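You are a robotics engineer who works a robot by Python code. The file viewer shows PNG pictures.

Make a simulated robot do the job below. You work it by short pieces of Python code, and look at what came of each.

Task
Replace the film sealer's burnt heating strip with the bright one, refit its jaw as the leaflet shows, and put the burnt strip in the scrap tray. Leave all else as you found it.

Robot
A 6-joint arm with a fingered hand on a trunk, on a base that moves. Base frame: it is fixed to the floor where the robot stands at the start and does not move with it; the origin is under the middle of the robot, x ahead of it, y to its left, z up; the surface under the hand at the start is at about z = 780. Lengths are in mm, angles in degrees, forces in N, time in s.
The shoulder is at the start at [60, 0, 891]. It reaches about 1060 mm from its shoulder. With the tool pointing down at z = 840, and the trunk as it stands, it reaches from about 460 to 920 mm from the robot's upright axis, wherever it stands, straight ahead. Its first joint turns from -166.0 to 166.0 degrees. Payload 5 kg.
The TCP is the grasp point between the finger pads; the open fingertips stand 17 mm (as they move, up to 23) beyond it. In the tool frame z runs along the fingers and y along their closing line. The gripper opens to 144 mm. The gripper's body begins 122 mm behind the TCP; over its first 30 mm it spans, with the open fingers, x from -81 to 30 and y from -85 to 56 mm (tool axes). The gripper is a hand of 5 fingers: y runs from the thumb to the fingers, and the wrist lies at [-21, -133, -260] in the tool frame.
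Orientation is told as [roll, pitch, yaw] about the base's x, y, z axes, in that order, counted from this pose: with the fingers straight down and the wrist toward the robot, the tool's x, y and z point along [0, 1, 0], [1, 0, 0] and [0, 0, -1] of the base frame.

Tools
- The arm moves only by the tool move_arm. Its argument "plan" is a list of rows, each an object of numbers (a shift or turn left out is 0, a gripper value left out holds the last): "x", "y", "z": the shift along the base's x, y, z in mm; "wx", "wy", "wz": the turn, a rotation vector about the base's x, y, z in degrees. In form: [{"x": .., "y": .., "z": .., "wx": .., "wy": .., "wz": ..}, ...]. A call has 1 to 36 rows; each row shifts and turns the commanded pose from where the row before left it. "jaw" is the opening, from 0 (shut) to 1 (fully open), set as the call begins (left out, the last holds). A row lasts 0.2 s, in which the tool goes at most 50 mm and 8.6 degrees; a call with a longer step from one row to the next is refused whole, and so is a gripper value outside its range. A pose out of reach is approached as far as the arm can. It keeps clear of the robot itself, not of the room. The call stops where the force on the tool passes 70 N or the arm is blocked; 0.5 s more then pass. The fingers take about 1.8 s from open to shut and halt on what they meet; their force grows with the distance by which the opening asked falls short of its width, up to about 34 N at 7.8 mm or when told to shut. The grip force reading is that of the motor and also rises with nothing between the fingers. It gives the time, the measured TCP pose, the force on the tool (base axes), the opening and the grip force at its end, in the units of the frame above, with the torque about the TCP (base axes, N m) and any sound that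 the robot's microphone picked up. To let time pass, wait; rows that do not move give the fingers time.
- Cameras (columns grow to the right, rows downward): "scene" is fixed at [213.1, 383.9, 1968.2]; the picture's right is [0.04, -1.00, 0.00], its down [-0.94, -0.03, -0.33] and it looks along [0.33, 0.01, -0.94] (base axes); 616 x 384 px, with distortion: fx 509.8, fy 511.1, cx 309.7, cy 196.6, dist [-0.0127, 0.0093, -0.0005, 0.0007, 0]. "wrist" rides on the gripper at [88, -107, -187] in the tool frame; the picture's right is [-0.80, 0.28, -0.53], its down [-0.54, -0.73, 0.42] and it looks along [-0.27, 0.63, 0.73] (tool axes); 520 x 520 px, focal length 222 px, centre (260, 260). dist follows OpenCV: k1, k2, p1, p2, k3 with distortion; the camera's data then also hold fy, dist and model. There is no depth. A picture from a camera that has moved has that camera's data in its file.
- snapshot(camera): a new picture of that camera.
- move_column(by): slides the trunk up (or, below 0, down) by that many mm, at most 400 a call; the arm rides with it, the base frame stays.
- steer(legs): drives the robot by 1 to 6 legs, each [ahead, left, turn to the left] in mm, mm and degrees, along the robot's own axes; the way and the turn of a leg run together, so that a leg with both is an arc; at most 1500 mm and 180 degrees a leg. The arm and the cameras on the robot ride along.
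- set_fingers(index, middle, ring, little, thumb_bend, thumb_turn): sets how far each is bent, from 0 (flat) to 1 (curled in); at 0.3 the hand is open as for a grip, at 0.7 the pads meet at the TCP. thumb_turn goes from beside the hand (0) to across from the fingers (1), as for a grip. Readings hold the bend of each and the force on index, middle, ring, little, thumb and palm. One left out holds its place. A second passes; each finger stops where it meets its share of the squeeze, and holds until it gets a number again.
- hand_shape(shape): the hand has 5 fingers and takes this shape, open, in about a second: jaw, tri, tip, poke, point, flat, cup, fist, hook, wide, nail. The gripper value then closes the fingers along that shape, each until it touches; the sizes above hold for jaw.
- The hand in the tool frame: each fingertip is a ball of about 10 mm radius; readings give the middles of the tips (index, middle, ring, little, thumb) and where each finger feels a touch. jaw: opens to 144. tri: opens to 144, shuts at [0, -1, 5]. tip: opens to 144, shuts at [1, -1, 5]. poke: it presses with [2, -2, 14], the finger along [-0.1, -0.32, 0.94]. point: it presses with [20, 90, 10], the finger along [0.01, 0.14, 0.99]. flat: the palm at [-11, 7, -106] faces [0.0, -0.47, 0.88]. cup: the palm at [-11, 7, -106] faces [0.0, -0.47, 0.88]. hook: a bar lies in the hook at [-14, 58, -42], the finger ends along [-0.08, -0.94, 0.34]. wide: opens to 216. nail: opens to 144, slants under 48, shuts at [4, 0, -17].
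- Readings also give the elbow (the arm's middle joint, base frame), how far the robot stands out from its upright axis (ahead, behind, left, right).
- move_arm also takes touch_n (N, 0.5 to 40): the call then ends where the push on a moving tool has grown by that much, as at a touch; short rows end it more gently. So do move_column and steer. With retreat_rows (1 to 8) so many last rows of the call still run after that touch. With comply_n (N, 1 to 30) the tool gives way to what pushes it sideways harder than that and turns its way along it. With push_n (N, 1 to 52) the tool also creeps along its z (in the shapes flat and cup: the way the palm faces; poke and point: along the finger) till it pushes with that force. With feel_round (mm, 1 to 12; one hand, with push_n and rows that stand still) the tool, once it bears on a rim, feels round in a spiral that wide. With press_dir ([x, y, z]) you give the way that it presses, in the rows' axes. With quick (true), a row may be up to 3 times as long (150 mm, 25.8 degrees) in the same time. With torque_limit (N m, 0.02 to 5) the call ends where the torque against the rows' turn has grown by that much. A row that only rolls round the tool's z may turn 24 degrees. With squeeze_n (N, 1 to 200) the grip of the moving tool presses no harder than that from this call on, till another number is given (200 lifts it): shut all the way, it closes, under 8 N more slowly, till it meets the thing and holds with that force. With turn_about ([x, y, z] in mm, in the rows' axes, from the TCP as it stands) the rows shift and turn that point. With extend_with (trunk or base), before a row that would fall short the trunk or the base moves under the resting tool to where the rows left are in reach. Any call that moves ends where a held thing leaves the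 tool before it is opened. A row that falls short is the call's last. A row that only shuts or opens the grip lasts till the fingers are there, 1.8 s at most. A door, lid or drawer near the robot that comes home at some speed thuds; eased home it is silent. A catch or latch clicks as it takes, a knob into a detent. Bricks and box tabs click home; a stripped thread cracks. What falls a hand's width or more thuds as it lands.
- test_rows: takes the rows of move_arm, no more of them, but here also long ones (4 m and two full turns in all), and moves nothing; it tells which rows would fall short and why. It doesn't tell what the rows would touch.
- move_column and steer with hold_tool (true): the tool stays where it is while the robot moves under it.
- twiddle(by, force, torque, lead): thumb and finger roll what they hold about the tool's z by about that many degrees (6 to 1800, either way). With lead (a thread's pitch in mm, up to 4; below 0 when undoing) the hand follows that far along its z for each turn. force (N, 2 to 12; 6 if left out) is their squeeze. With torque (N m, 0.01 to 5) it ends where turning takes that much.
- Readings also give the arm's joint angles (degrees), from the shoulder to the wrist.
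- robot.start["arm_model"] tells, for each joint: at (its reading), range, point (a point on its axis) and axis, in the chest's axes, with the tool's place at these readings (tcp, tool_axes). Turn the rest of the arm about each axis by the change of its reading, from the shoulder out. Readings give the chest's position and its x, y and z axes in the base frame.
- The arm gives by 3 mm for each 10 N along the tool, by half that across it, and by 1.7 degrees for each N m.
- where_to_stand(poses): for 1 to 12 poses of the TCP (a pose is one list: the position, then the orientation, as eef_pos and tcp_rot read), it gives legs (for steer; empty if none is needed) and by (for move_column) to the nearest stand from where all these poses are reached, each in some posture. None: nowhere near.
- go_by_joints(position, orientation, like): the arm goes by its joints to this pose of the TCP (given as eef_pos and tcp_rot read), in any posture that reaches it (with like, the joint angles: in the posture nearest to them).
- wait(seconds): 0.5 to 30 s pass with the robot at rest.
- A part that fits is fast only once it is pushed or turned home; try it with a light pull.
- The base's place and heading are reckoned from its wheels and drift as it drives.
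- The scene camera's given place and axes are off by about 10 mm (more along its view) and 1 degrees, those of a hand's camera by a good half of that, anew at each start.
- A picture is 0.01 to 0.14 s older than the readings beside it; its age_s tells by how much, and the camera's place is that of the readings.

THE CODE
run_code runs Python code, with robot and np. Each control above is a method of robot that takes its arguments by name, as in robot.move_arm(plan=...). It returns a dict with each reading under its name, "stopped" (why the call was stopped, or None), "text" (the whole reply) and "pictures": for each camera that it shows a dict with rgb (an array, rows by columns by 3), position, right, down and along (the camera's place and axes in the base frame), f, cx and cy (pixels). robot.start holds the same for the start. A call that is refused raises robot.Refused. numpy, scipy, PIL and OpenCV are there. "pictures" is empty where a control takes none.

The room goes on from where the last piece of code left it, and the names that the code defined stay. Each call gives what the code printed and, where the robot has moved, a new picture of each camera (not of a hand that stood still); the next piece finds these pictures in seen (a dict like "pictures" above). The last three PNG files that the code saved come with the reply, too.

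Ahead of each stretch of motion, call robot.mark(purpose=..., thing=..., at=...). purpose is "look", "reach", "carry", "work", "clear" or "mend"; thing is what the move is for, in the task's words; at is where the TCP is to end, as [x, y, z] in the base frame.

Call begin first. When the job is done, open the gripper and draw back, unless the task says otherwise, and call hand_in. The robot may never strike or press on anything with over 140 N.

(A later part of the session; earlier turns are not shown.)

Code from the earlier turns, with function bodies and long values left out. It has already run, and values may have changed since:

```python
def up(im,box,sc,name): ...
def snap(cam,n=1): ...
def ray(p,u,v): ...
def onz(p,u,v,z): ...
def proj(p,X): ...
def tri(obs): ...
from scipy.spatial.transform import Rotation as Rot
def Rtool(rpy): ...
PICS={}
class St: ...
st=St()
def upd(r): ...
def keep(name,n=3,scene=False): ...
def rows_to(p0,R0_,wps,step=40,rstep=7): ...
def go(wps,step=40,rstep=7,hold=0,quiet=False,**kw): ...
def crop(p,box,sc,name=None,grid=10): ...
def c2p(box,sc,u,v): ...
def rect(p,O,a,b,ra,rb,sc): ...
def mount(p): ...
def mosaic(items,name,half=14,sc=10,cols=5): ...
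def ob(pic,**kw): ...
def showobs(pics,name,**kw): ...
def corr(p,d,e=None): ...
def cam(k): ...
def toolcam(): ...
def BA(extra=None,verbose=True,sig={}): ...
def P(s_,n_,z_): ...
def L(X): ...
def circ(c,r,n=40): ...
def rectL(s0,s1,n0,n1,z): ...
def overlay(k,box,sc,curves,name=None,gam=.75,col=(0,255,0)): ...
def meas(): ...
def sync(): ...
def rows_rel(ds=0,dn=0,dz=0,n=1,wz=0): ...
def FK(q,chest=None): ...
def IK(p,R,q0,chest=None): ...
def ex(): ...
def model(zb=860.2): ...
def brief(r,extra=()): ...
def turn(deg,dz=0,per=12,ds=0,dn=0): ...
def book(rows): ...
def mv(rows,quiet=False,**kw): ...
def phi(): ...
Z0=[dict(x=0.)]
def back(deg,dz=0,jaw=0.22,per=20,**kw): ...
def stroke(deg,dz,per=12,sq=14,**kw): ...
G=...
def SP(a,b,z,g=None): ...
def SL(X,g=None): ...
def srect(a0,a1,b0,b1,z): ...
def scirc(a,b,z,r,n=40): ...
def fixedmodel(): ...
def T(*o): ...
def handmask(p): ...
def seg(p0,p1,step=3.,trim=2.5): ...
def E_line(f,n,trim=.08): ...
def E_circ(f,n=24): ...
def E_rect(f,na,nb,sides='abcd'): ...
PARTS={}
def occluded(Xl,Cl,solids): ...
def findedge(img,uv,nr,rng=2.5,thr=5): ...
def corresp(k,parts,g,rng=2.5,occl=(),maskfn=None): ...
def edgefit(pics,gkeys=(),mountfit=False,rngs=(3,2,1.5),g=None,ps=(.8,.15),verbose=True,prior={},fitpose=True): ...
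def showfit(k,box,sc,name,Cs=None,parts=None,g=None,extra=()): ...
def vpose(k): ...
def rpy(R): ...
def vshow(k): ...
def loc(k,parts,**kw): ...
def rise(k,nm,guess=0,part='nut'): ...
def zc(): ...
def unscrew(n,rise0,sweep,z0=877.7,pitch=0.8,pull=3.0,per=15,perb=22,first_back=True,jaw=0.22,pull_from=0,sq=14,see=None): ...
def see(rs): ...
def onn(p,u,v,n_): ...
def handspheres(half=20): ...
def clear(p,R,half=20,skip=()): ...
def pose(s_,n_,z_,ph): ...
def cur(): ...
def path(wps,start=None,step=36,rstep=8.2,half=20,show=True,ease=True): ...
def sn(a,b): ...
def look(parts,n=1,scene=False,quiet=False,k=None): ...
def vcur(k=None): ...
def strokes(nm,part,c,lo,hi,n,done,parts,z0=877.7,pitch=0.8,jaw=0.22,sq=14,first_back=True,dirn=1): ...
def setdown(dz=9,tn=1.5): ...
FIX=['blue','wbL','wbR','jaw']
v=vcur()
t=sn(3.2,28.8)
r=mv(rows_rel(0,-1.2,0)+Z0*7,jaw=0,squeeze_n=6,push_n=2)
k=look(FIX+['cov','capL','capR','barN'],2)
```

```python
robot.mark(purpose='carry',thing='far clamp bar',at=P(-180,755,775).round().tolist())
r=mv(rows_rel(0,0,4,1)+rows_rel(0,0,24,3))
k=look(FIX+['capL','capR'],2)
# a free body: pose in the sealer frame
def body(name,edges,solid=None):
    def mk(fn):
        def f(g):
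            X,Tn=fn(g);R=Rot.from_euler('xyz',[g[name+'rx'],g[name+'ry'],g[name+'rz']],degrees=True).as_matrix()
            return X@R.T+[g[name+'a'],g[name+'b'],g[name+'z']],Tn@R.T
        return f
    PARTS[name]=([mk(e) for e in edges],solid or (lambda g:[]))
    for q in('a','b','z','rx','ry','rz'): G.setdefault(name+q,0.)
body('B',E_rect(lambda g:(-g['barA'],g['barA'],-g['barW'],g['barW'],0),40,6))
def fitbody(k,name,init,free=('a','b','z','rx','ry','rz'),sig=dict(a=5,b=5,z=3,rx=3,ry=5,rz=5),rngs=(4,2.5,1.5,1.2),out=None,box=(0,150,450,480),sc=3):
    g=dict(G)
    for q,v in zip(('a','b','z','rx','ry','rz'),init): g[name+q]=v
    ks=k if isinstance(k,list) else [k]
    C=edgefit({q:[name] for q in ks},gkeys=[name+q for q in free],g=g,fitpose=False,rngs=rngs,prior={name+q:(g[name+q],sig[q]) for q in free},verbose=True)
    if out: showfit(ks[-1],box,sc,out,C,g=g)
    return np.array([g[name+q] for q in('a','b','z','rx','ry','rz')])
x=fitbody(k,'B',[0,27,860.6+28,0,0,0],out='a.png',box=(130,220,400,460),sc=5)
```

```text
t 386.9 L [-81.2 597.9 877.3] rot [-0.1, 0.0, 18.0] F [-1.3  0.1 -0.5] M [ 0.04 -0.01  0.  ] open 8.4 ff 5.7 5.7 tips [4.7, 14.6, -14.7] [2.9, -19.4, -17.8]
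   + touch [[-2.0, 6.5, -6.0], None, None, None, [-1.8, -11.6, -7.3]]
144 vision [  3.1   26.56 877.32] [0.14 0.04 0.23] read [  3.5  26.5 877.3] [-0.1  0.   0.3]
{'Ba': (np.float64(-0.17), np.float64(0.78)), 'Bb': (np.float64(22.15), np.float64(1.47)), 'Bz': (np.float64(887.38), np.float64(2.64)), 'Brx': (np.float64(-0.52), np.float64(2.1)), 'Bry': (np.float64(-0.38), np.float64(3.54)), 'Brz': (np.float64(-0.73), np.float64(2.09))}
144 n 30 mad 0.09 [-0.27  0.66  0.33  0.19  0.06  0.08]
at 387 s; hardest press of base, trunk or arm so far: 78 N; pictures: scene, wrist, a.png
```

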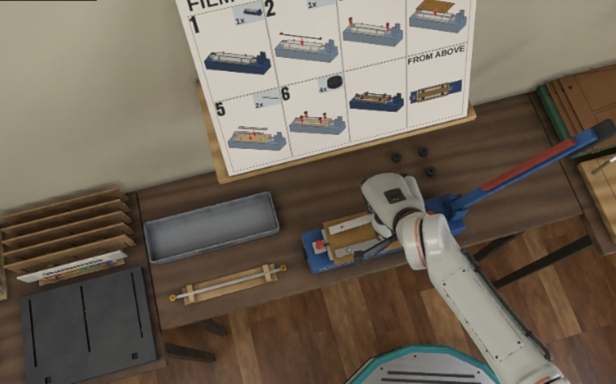

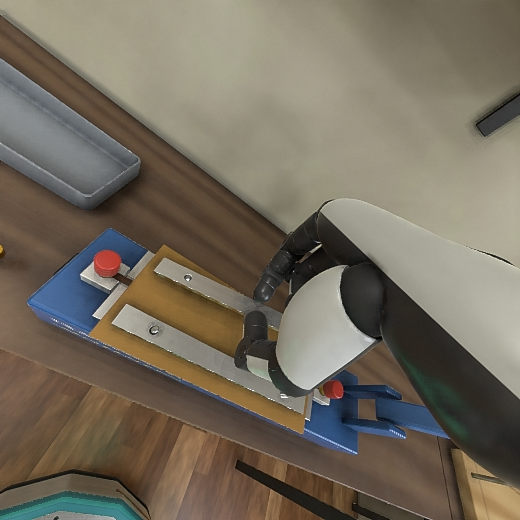

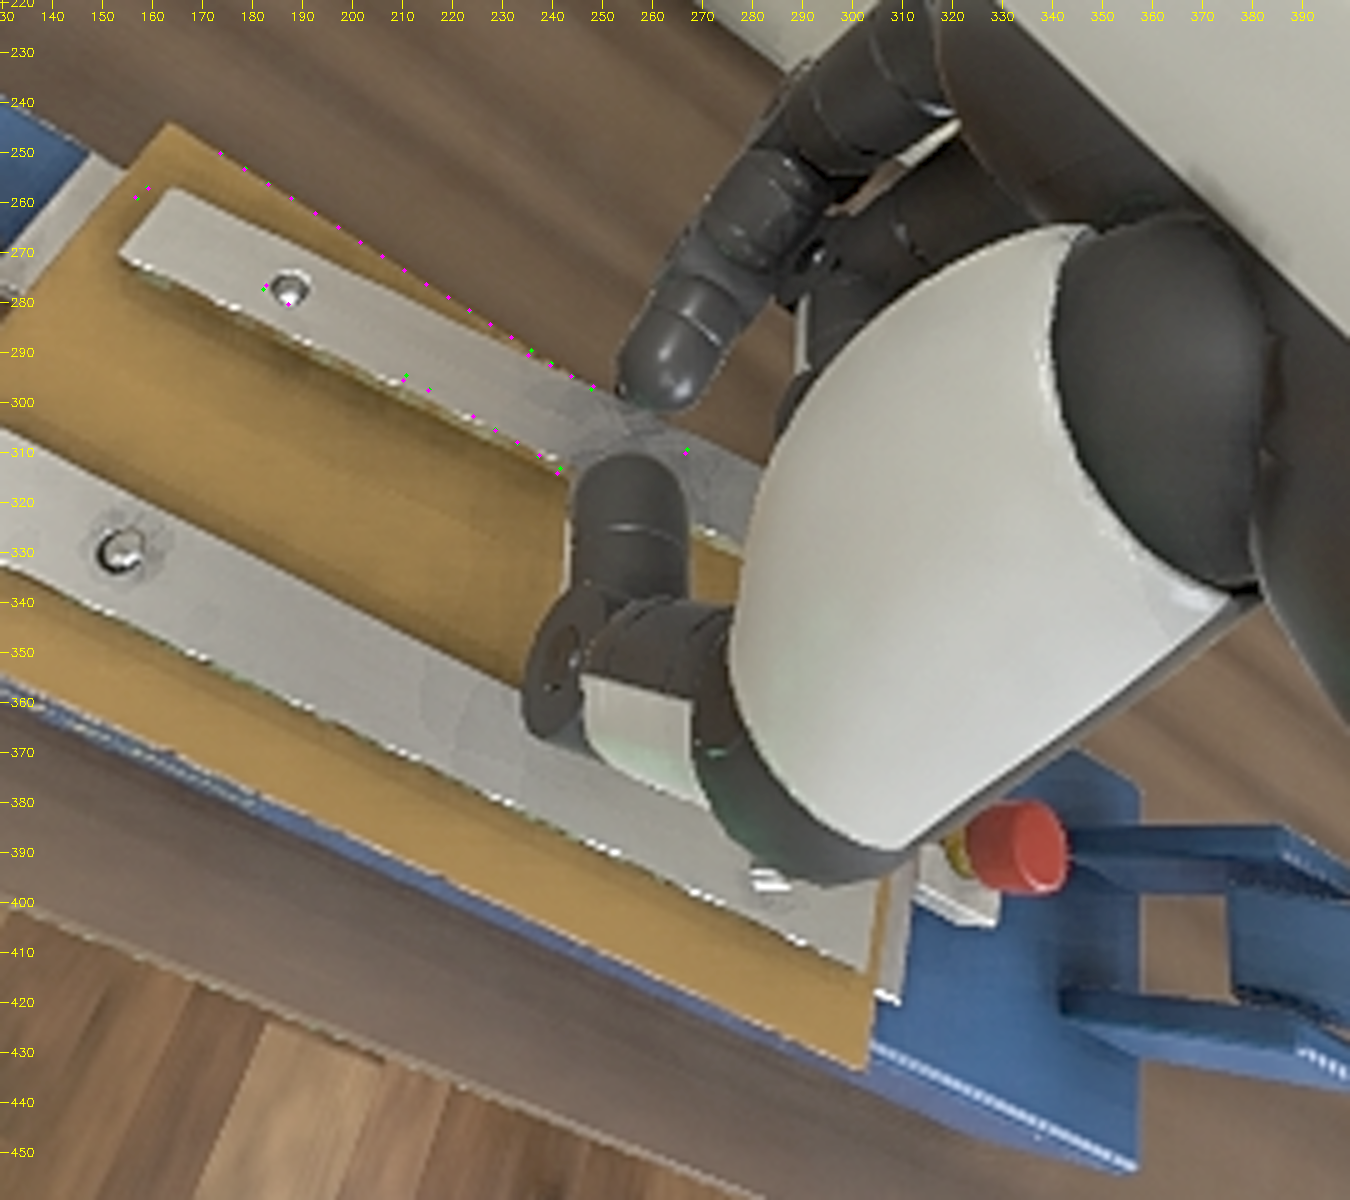

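```python
PARTS['B']=(PARTS['B'][0][:4],PARTS['B'][1])
G['holeR']=3.5
body('B',E_rect(lambda g:(-g['barA'],g['barA'],-g['barW'],g['barW'],0),40,6)+[E_circ(lambda g:(-70,0,0,g['holeR']),12),E_circ(lambda g:(70,0,0,g['holeR']),12)])
p=cam(k)
for z in (860.6,865,870): print(z,[SL(onz(p,*uv,z)).round(1) for uv in [(164.4,256.6),(153,270.2),(187.5,277.6)]])
x=fitbody(k,'B',[0,25,888,0,-14,0],out='a.png',box=(130,220,400,460),sc=5,rngs=(3,2,1.5))
print(x)
```

```text
860.6 [array([-99.4,  36.4, 860.6]), array([-99.9,  18.2, 860.6]), array([-69.9,  29.8, 860.6])]
865 [array([-99.,  34., 865.]), array([-99.5,  16.2, 865. ]), array([-70.1,  27.6, 865. ])]
870 [array([-98.6,  31.3, 870. ]), array([-99.1,  14. , 870. ]), array([-70.4,  25. , 870. ])]
{'Ba': (np.float64(-2.85), np.float64(0.6)), 'Bb': (np.float64(24.56), np.float64(1.36)), 'Bz': (np.float64(886.55), np.float64(2.55)), 'Brx': (np.float64(-1.51), np.float64(1.44)), 'Bry': (np.float64(-14.79), np.float64(1.35)), 'Brz': (np.float64(-1.28), np.float64(0.79))}
144 n 57 mad 0.15 [-0.27  0.66  0.33  0.19  0.06  0.08]
[ -2.84960144  24.56228044 886.54689307  -1.50756651 -14.78952252
  -1.28371784]
at 387 s; hardest press of base, trunk or arm so far: 78 N; pictures: a.png
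```

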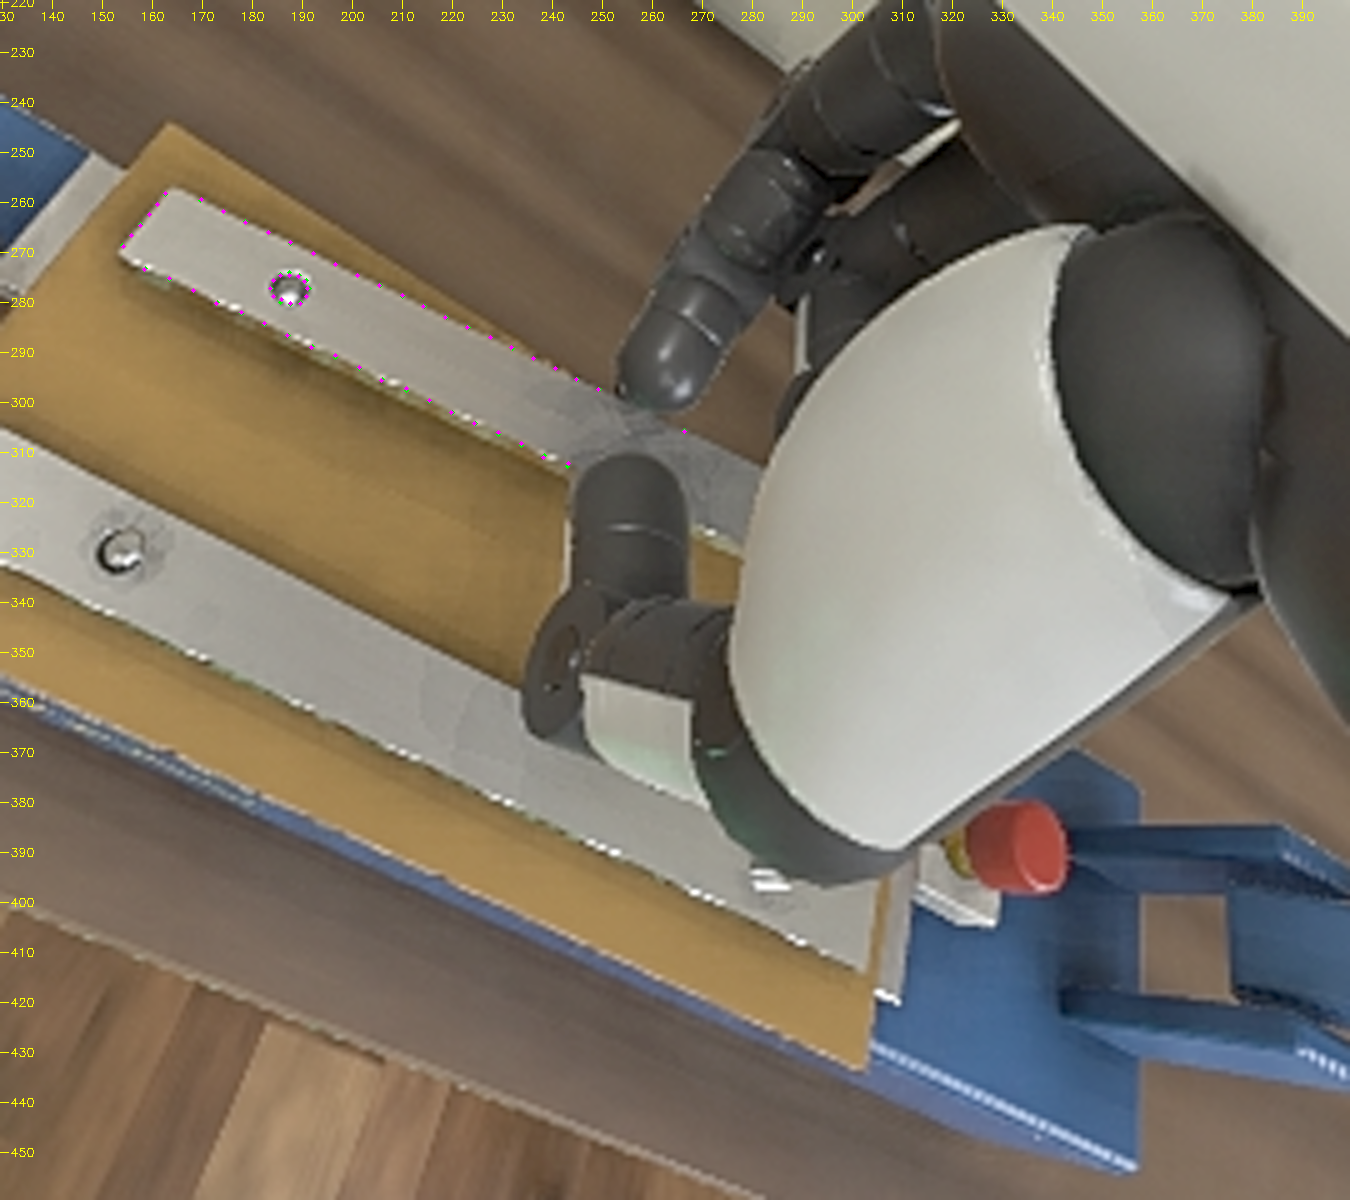

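```python
robot.mark(purpose='mend',thing='far clamp bar',at=SP(-2,29.3,849.5).round().tolist())
r=mv(rows_rel(0.3,2.5,-12,2)+rows_rel(0.5,0,-18,6),touch_n=3)
k=look(FIX+['capL','capR'],2)
x=fitbody(k,'B',[0,27,860.6+max(0,vcur()[2]-849.5),0,0,0],out='a.png',box=(130,220,400,460),sc=5,rngs=(3,2,1.5))
```

```text
t 388.6 L [-81.2 600.7 860.3] rot [-0.1, 0.0, 18.0] F [-0.2  0.3  1.2] M [-0.03 -0.    0.02] open 7.7 ff 6.2 5.5 tips [5.0, 12.6, -14.6] [3.0, -19.0, -16.9]
   STOP stopped in row 6: the force on the tool changed by as much as was asked; the commanded pose now lies on the row's line, as far along as the tool got
   + touch [[-0.8, 7.3, -7.4], None, None, None, [-3.0, -10.5, -6.6]]
145 vision [  3.55  30.61 860.04] [0.12 0.09 0.28] read [  3.4  29.4 860.3] [-0.1  0.   0.3]
{'Ba': (np.float64(-0.38), np.float64(0.23)), 'Bb': (np.float64(26.46), np.float64(1.27)), 'Bz': (np.float64(871.22), np.float64(2.39)), 'Brx': (np.float64(0.53), np.float64(1.66)), 'Bry': (np.float64(-1.11), np.float64(1.99)), 'Brz': (np.float64(2.1), np.float64(1.08))}
145 n 52 mad 0.26 [-0.92 -0.97  0.84  0.07  0.05 -0.  ]
at 389 s; hardest press of base, trunk or arm so far: 78 N; pictures: scene, wrist, a.png
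```

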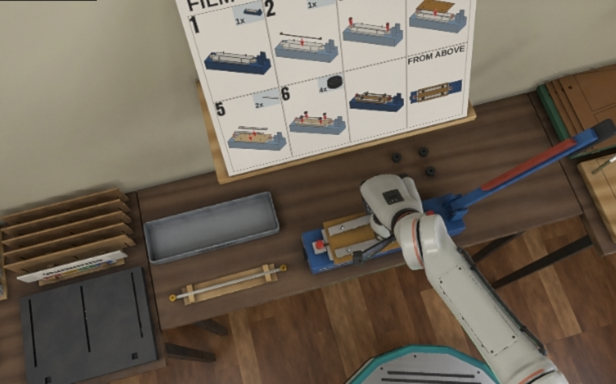

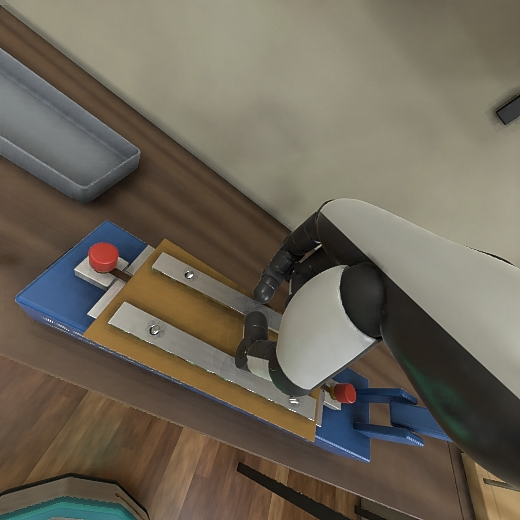

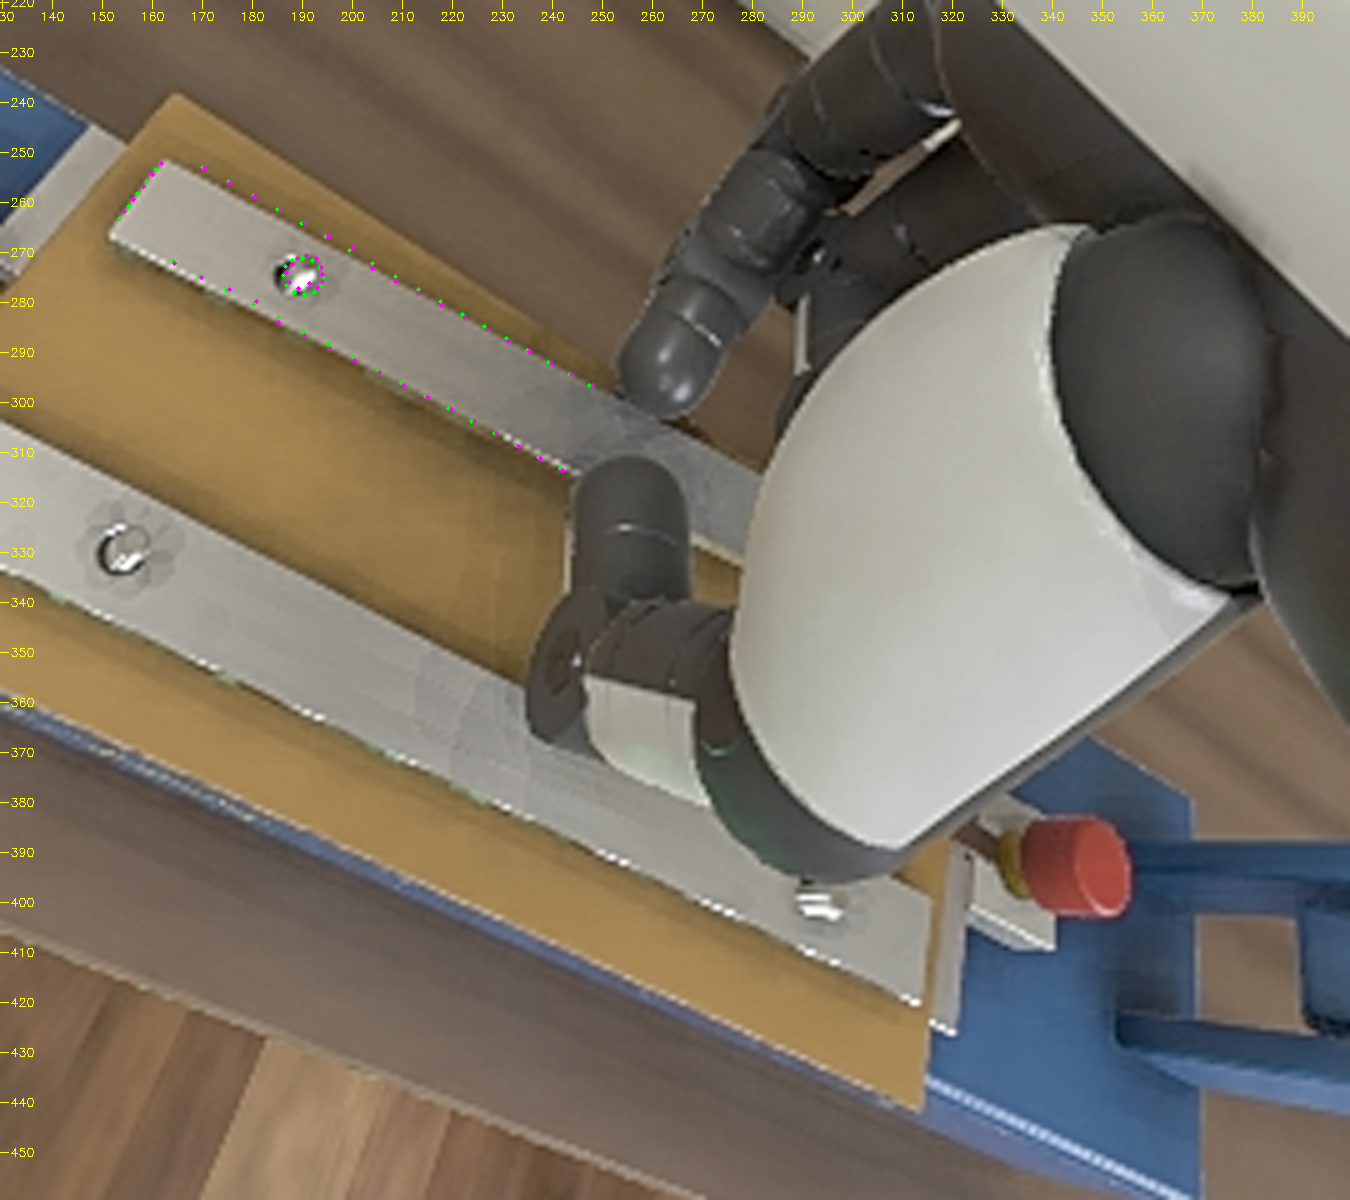

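```python
x=fitbody(k,'B',[-0.5,28,870.5,0,-6,0],out='a.png',box=(140,235,300,345),sc=9,rngs=(2,1.5,1.2))
def bpt(x,p): return Rot.from_euler('xyz',x[3:],degrees=True).apply(p)+x[:3]
print(bpt(x,[[-100,0,0],[-70,0,0],[70,0,0]]).round(1))
# stud tops from earlier pictures
print(SL(onz(cam(k),155.7,327.8,865)),SL(onz(cam(k),191.3,273.2,865)))
mosaic([(q,PICS[q],*proj(cam(q),SP(-70,27,860))[0]) for q in('140','141','142','143','144','145')],'b.png',half=10,sc=20,cols=3)
```

```text
{'Ba': (np.float64(-1.53), np.float64(0.33)), 'Bb': (np.float64(27.56), np.float64(1.31)), 'Bz': (np.float64(870.53), np.float64(2.44)), 'Brx': (np.float64(0.69), np.float64(1.5)), 'Bry': (np.float64(-5.26), np.float64(1.63)), 'Brz': (np.float64(1.55), np.float64(0.9))}
145 n 54 mad 0.11 [-0.92 -0.97  0.84  0.07  0.05 -0.  ]
[[-101.1   24.9  861.4]
 [ -71.2   25.7  864.1]
 [  68.2   29.4  876.9]]
[-70.50888977 -26.39738975 865.        ] [-69.92147991  28.42306104 865.        ]
at 389 s; hardest press of base, trunk or arm so far: 78 N; pictures: a.png, b.png
```

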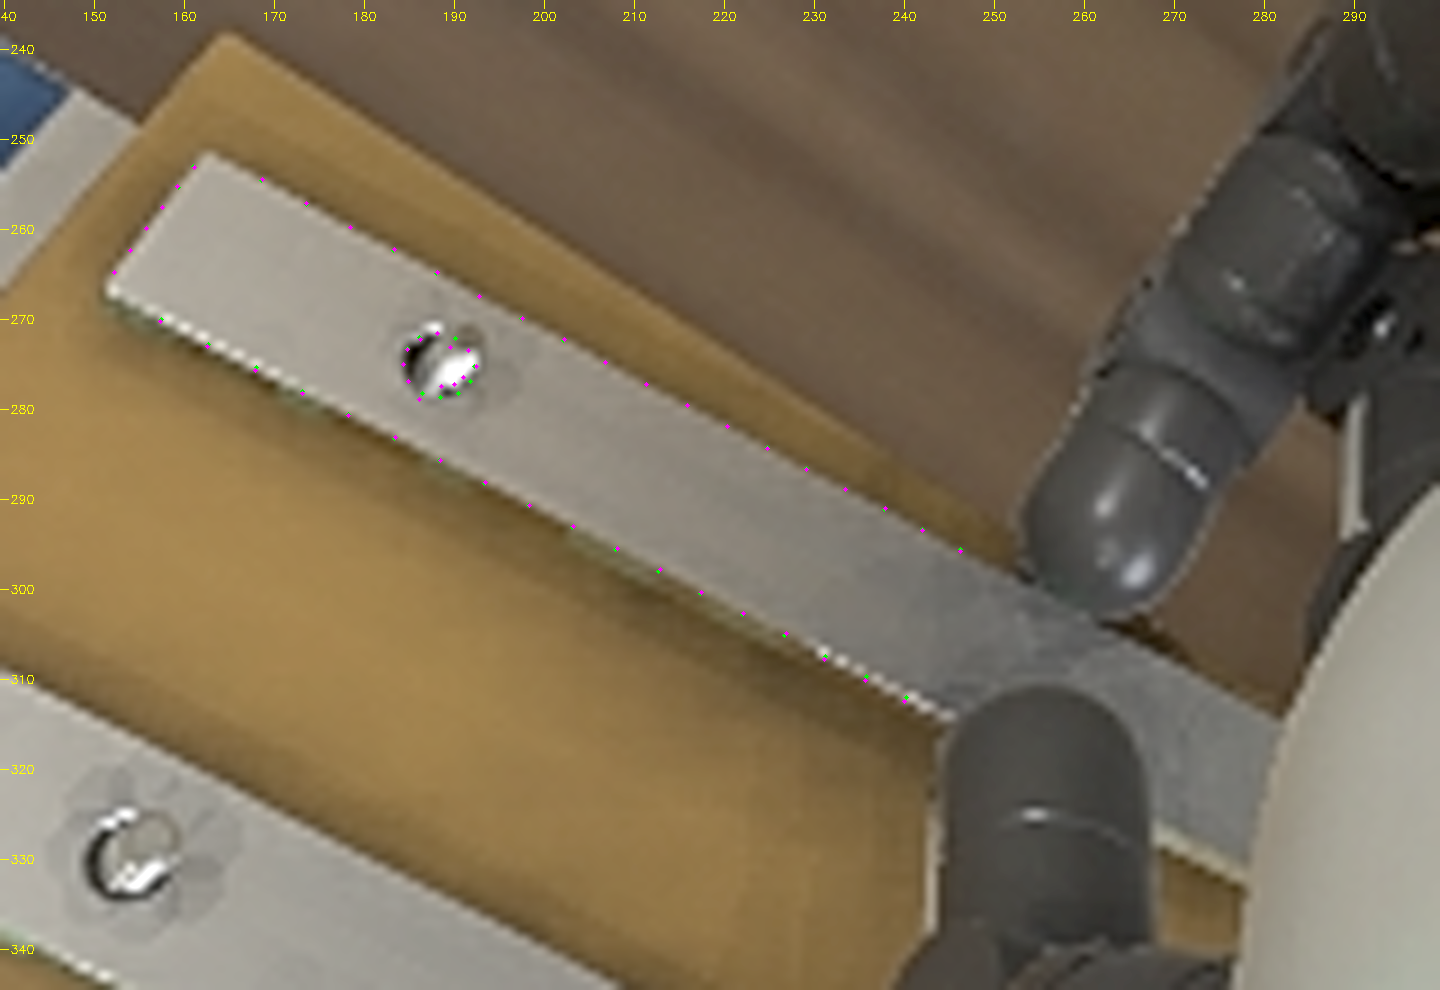

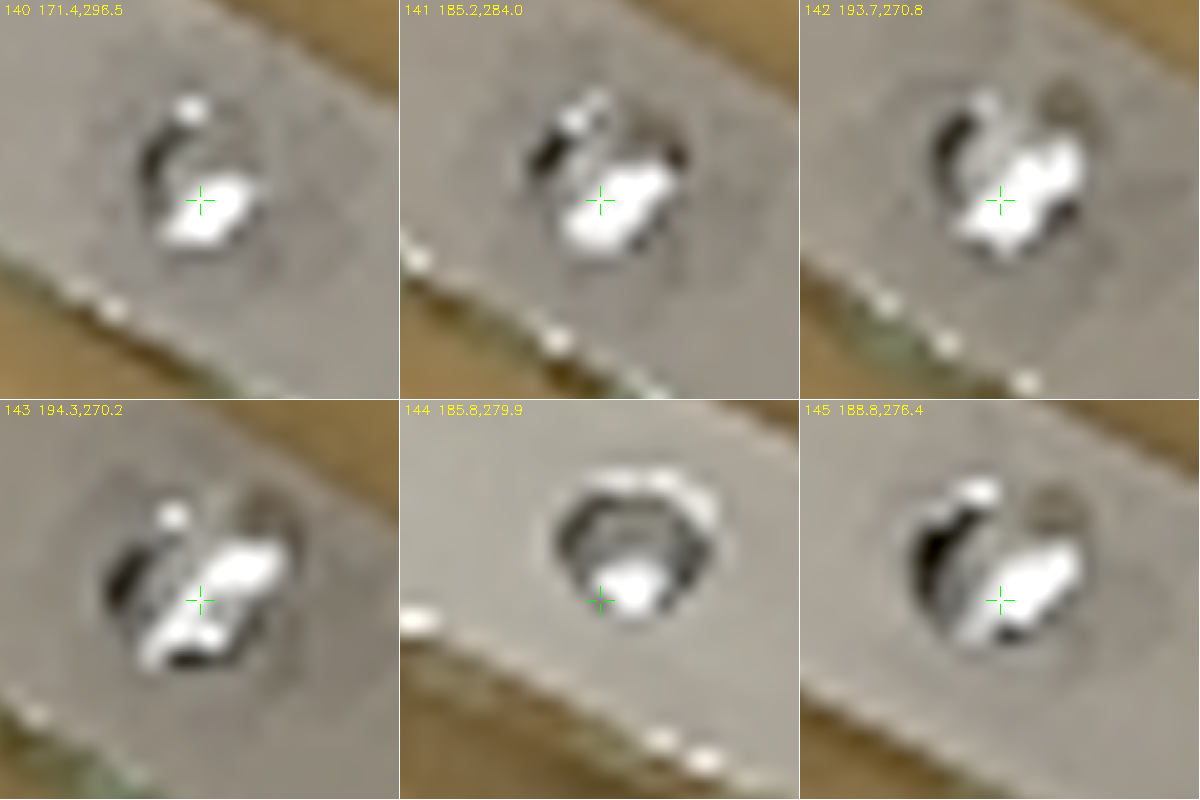

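```python
r=mv(rows_rel(1.5,-0.9,-0.5,1)+rows_rel(0,0,-12,6),touch_n=3)
k=look(FIX+['capL','capR'],2)
h=max(0,vcur()[2]-849.5)
x=fitbody(k,'B',[0,27,860.6+h,0,-h*.55,0],out='a.png',box=(140,235,300,345),sc=9,rngs=(2,1.5,1.2))
print(bpt(x,[[-100,0,0],[-70,0,0],[70,0,0]]).round(1))
```

```text
t 393.4 L [-79.2 599.7 850.8] rot [0.0, 0.0, 18.0] F [-0.5  0.8  0.3] M [-0.01 -0.03  0.  ] open 9.2 ff 6.5 6.0 tips [4.8, 13.1, -15.3] [5.1, -19.0, -16.6]
   STOP stopped in row 7: the force on the tool changed by as much as was asked; the commanded pose now lies on the row's line, as far along as the tool got
   + touch [[1.2, 5.6, -7.3], None, None, None, [-1.0, -11.2, -6.4]]
146 vision [  5.72  29.34 851.08] [0.18 0.02 0.29] read [  5.4  28.3 850.8] [0.  0.  0.3]
{'Ba': (np.float64(-0.37), np.float64(0.32)), 'Bb': (np.float64(27.01), np.float64(1.36)), 'Bz': (np.float64(861.35), np.float64(2.4)), 'Brx': (np.float64(0.42), np.float64(1.42)), 'Bry': (np.float64(-1.48), np.float64(1.66)), 'Brz': (np.float64(-1.24), np.float64(0.96))}
146 n 55 mad 0.06 [-1.21  0.52  0.21  0.15  0.04  0.09]
[[-100.3   29.2  858.8]
 [ -70.3   28.5  859.5]
 [  69.6   25.5  863.2]]
at 393 s; hardest press of base, trunk or arm so far: 78 N; pictures: scene, wrist, a.png
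```

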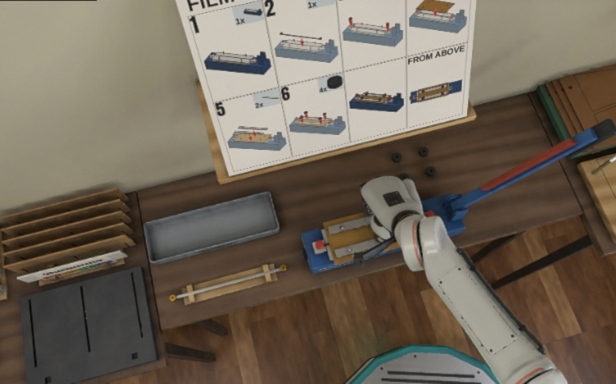

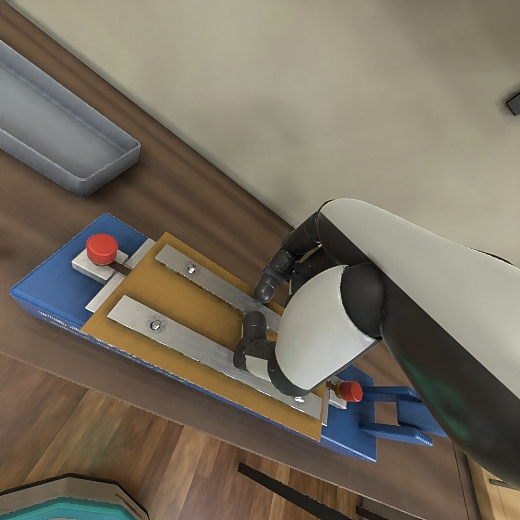

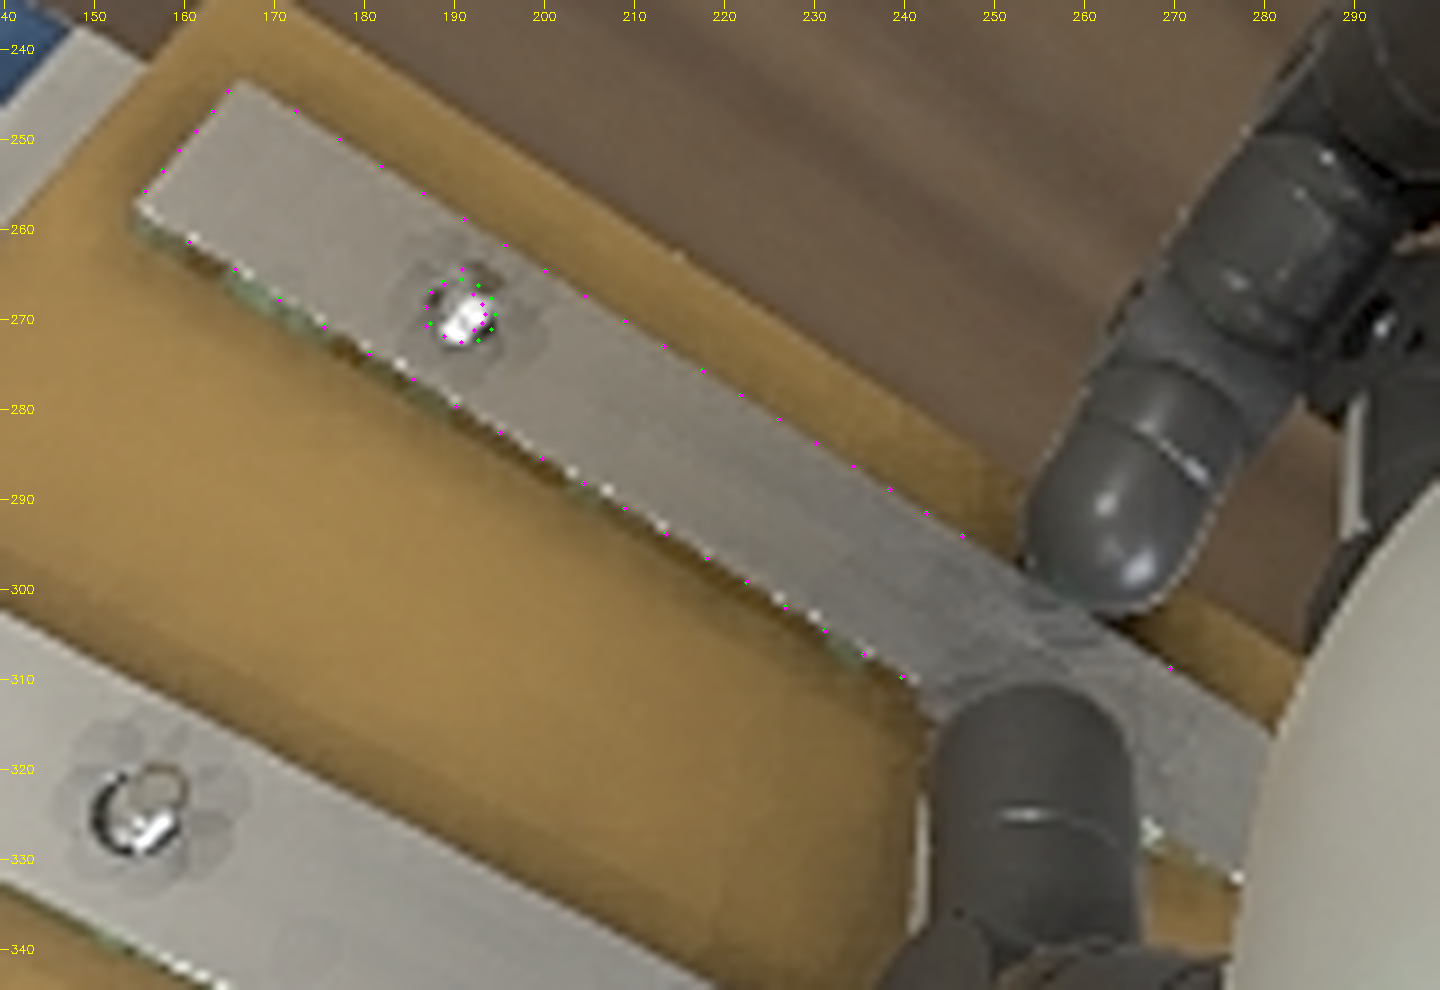

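```python
r=mv(Z0+rows_rel(-7.4,0,0.8,2),jaw=0.15)
r=mv(Z0*8,jaw=0,squeeze_n=8,push_n=2)
k=look(FIX+['capL','capR'],1)
robot.mark(purpose='carry',thing='far clamp bar',at=P(-180,755,775).round().tolist())
r=mv(rows_rel(0,0,4,1)+rows_rel(0,0,12,2))
k=look(FIX+['capL','capR'],2)
h=max(0,vcur()[2]-849.5)
for ry in (0,-4,-8,4): x=fitbody(k,'B',[0,27,860.6+h,0,ry,0],out='a.png' if ry==0 else None,box=(140,235,300,345),sc=9,rngs=(2,1.5,1.2))
```

```text
t 395.3 L [-86.2 600.5 850.9] rot [-0.1, 0.0, 18.0] F [-0.3  0.2  0.3] M [ 0.03 -0.01 -0.02] open 21.8 ff 0.0 0.0 tips [3.6, 21.0, -15.5] [2.3, -22.2, -18.3]
t 398.0 L [-85.9 600.3 850.9] rot [-0.1, 0.0, 18.0] F [0.  0.  2.4] M [ 0.01 -0.   -0.03] open 10.2 ff 8.1 7.9 tips [5.3, 14.4, -16.2] [2.5, -18.8, -17.5]
   + touch [[-2.4, 6.8, -7.5], None, None, None, [-2.0, -11.2, -7.0]]
147 vision [ -1.69  28.66 851.79] [ 0.03 -0.01  0.26] read [ -1.2  29.  850.9] [-0.1  0.   0.3]
t 399.1 L [-85.9 599.4 867.7] rot [-0.1, 0.0, 18.0] F [ 0.2  0.5 -0.4] M [0. 0. 0.] open 9.2 ff 7.0 6.8 tips [4.0, 13.7, -14.8] [2.9, -19.1, -17.8]
   + touch [[-1.9, 7.2, -7.3], None, None, None, [-2.8, -10.4, -6.6]]
148 vision [ -2.13  29.06 867.4 ] [0.03 0.09 0.25] read [ -1.3  28.1 867.7] [-0.1  0.   0.3]
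{'Ba': (np.float64(-0.5), np.float64(0.24)), 'Bb': (np.float64(26.59), np.float64(1.35)), 'Bz': (np.float64(877.96), np.float64(2.43)), 'Brx': (np.float64(-0.43), np.float64(1.55)), 'Bry': (np.float64(-1.3), np.float64(1.83)), 'Brz': (np.float64(-0.29), np.float64(1.03))}
148 n 53 mad 0.2 [-0.24  1.4  -0.45  0.12  0.09  0.06]
{'Ba': (np.float64(-0.64), np.float64(0.31)), 'Bb': (np.float64(26.42), np.float64(1.37)), 'Bz': (np.float64(878.3), np.float64(2.46)), 'Brx': (np.float64(-0.05), np.float64(1.6)), 'Bry': (np.float64(-2.2), np.float64(1.9)), 'Brz': (np.float64(-0.77), np.float64(1.07))}
148 n 53 mad 0.19 [-0.24  1.4  -0.45  0.12  0.09  0.06]
{'Ba': (np.float64(-1.13), np.float64(0.43)), 'Bb': (np.float64(26.9), np.float64(1.4)), 'Bz': (np.float64(879.31), np.float64(2.52)), 'Brx': (np.float64(0.92), np.float64(2.17)), 'Bry': (np.float64(-5.03), np.float64(2.0)), 'Brz': (np.float64(0.8), np.float64(1.06))}
148 n 40 mad 0.35 [-0.24  1.4  -0.45  0.12  0.09  0.06]
{'Ba': (np.float64(-0.12), np.float64(0.27)), 'Bb': (np.float64(25.86), np.float64(1.37)), 'Bz': (np.float64(878.01), np.float64(2.39)), 'Brx': (np.float64(0.29), np.float64(1.83)), 'Bry': (np.float64(3.98), np.float64(2.31)), 'Brz': (np.float64(1.0), np.float64(1.3))}
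148 n 45 mad 0.34 [-0.24  1.4  -0.45  0.12  0.09  0.06]
at 399 s; hardest press of base, trunk or arm so far: 78 N; pictures: scene, wrist, a.png
```

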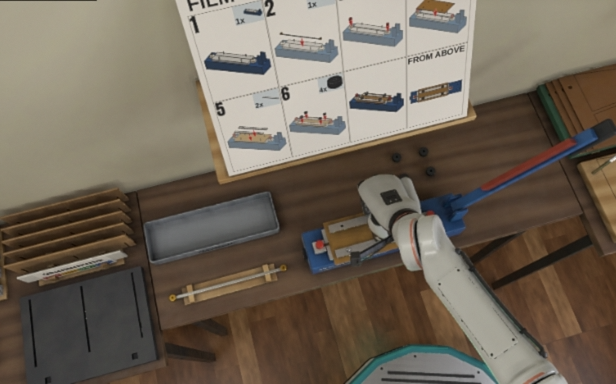

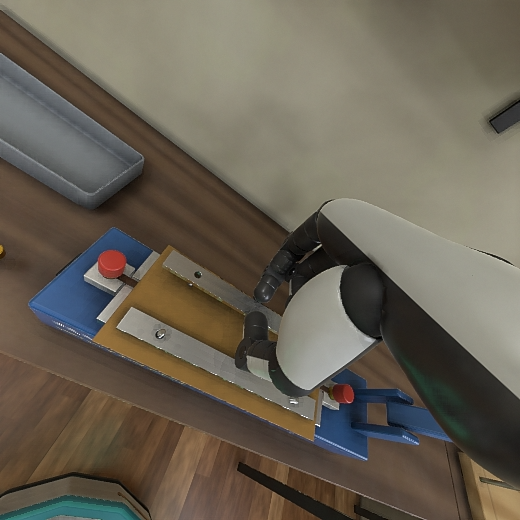

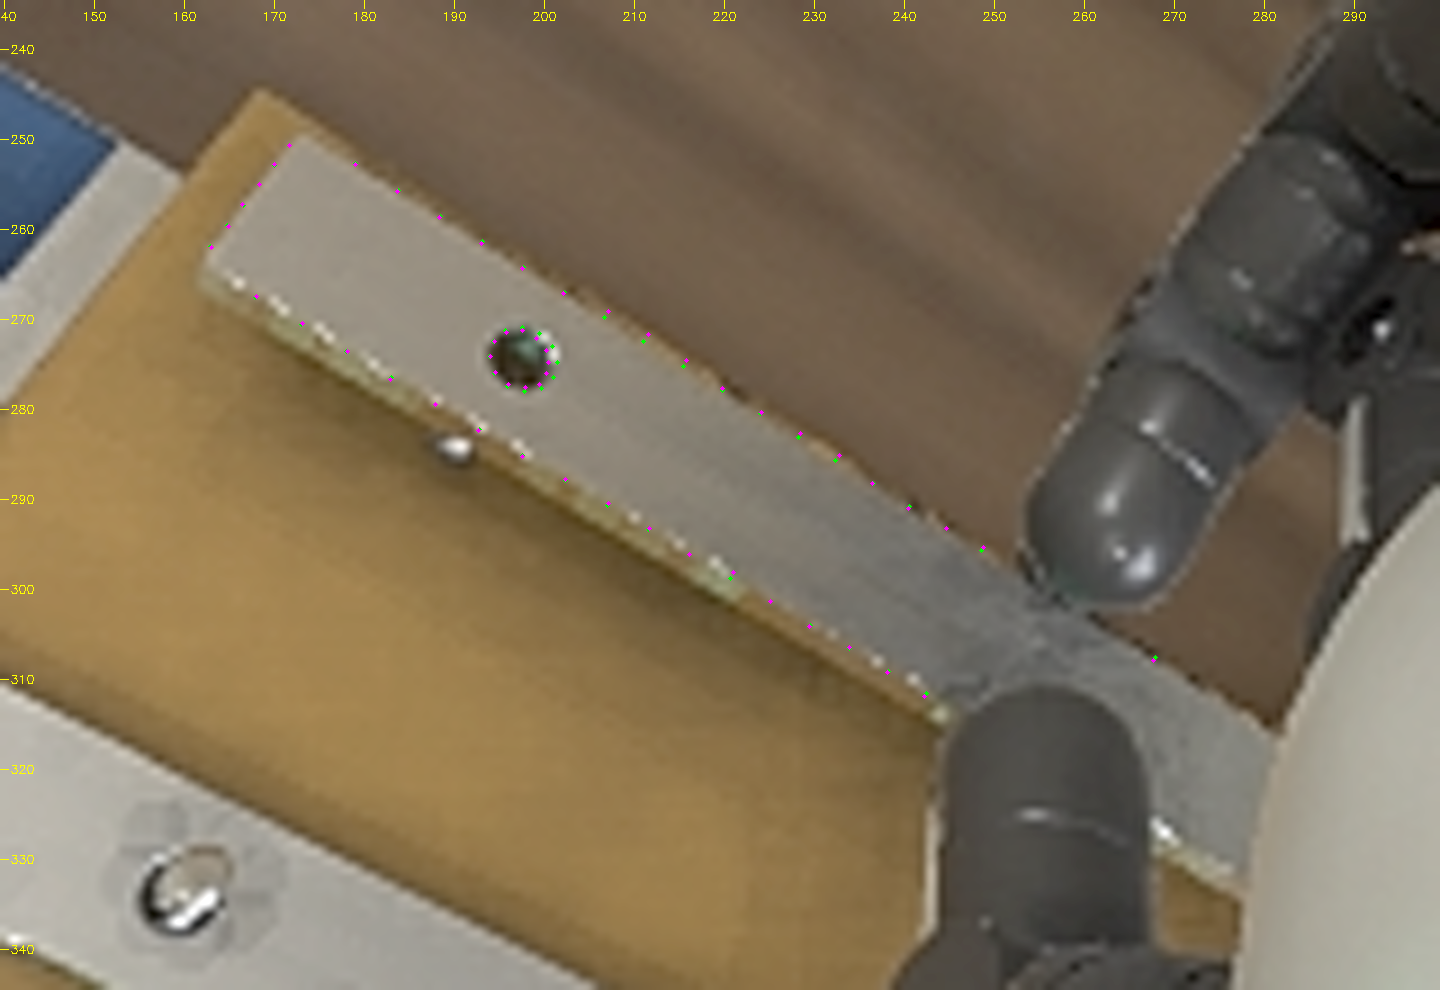

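```python
Tc=toolcam()
def ontool(u,v,x):
    o,d=ray(Tc,u,v);return (o+d*(x-o[0])/d[0]).round()
for uv in [(238,366),(250,376),(272,384),(285,392),(300,396),(312,388),(340,365),(380,338),(400,375),(440,425)]: print(uv,ontool(*uv,3),ontool(*uv,-15))
print('index',[ontool(*uv,3) for uv in [(253,292),(262,270),(277,252),(290,232),(318,208)]])
print('curled',[ontool(*uv,-13) for uv in [(285,303),(287,283),(291,272)]])
```

```text
(238, 366) [  3. -57. -13.] [-15. -46.  26.]
(250, 376) [  3. -65. -37.] [-15. -57.  -4.]
(272, 384) [  3. -71. -67.] [-15. -64. -40.]
(285, 392) [  3. -75. -81.] [-15. -69. -57.]
(300, 396) [  3. -77. -93.] [-15. -71. -72.]
(312, 388) [   3.  -73. -101.] [-15. -67. -81.]
(340, 365) [   3.  -64. -117.] [ -15.  -55. -101.]
(380, 338) [   3.  -54. -137.] [ -15.  -43. -125.]
(400, 375) [   3.  -69. -144.] [ -15.  -62. -134.]
(440, 425) [   3.  -83. -153.] [ -15.  -78. -145.]
index [array([ 3., 28., 12.]), array([ 3., 60., 10.]), array([  3.,  75., -15.]), array([  3.,  99., -32.]), array([  3., 102., -77.])]
curled [array([-13.,   7., -34.]), array([-13.,  33., -28.]), array([-13.,  47., -30.])]
at 399 s; hardest press of base, trunk or arm so far: 78 N; pictures: none, as the robot has not moved
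```

```python
def handspheres(half=20):
    if st.r['shape']=='nail':
        S_=[(4,half,-16,10),(3,half+20,-33,11),(3,half+32,-62,12),(3,-half-3,-17,10),(3,-half-30,-38,14),(5,-57,-85,22),(5,-45,-110,30)]
    else:
        S_=[(0,half,5,10),(0,half+18,-25,11),(3,half+26,-55,12),(0,-half,4,12.5),(3,-half-20,-22,14),(5,-half-25,-65,24),(5,-45,-110,30)]
    S_+=[(5,35,-105,18),(-21,-91,-204,45),(-21,-133,-260,48),(88,-107,-187,22),(-25,-45,-160,45),(-50,-30,-150,34)]
    for x in(-15,-40,-66): S_+=[(x,45,-52,13),(x,15,-40,12),(x,35,-105,18)]
    return np.array(S_,float)
rows=path([(-92,606,882,0),(-125,665,878,0),(-165,735,825,0),(-180,758,792,0),(-180,758,781,0)],step=24,half=16)
r=mv(rows)
keep('b1',2)
r=setdown(11,2)
keep('b2',2)
crop(PICS['b1'],(130,200,330,400),5,'a.png');crop(PICS['b2'],(130,200,330,400),5,'b.png');
```

```text
11 rows; clearance {'shelf': 37, 'wall': 22, 'base': 33, 'jaw': 18}
t 401.7 L [-181.   760.1  782.6] rot [0.0, 0.1, 17.5] F [-0.3 -0.7 -1. ] M [ 0.   -0.03 -0.02] open 9.1 ff 7.1 7.0 tips [3.4, 14.8, -13.4] [2.7, -18.2, -18.0]
   + touch [[-2.6, 8.1, -6.1], None, None, None, [-2.6, -10.7, -7.3]]
t 402.9 L [-181.2  758.6  776.5] rot [0.0, 0.1, 17.5] F [-0.1 -0.9  0.3] M [-0.02 -0.    0.  ] open 9.3 ff 7.6 7.6 tips [3.4, 13.2, -15.6] [2.1, -19.1, -17.0]
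   STOP stopped in row 4: the force on the tool changed by as much as was asked; the commanded pose now lies on the row's line, as far along as the tool got
   + touch [[-1.3, 7.7, -7.6], None, None, None, [-2.9, -11.6, -6.3]]
at 403 s; hardest press of base, trunk or arm so far: 78 N; pictures: scene, wrist, a.png, b.png
```

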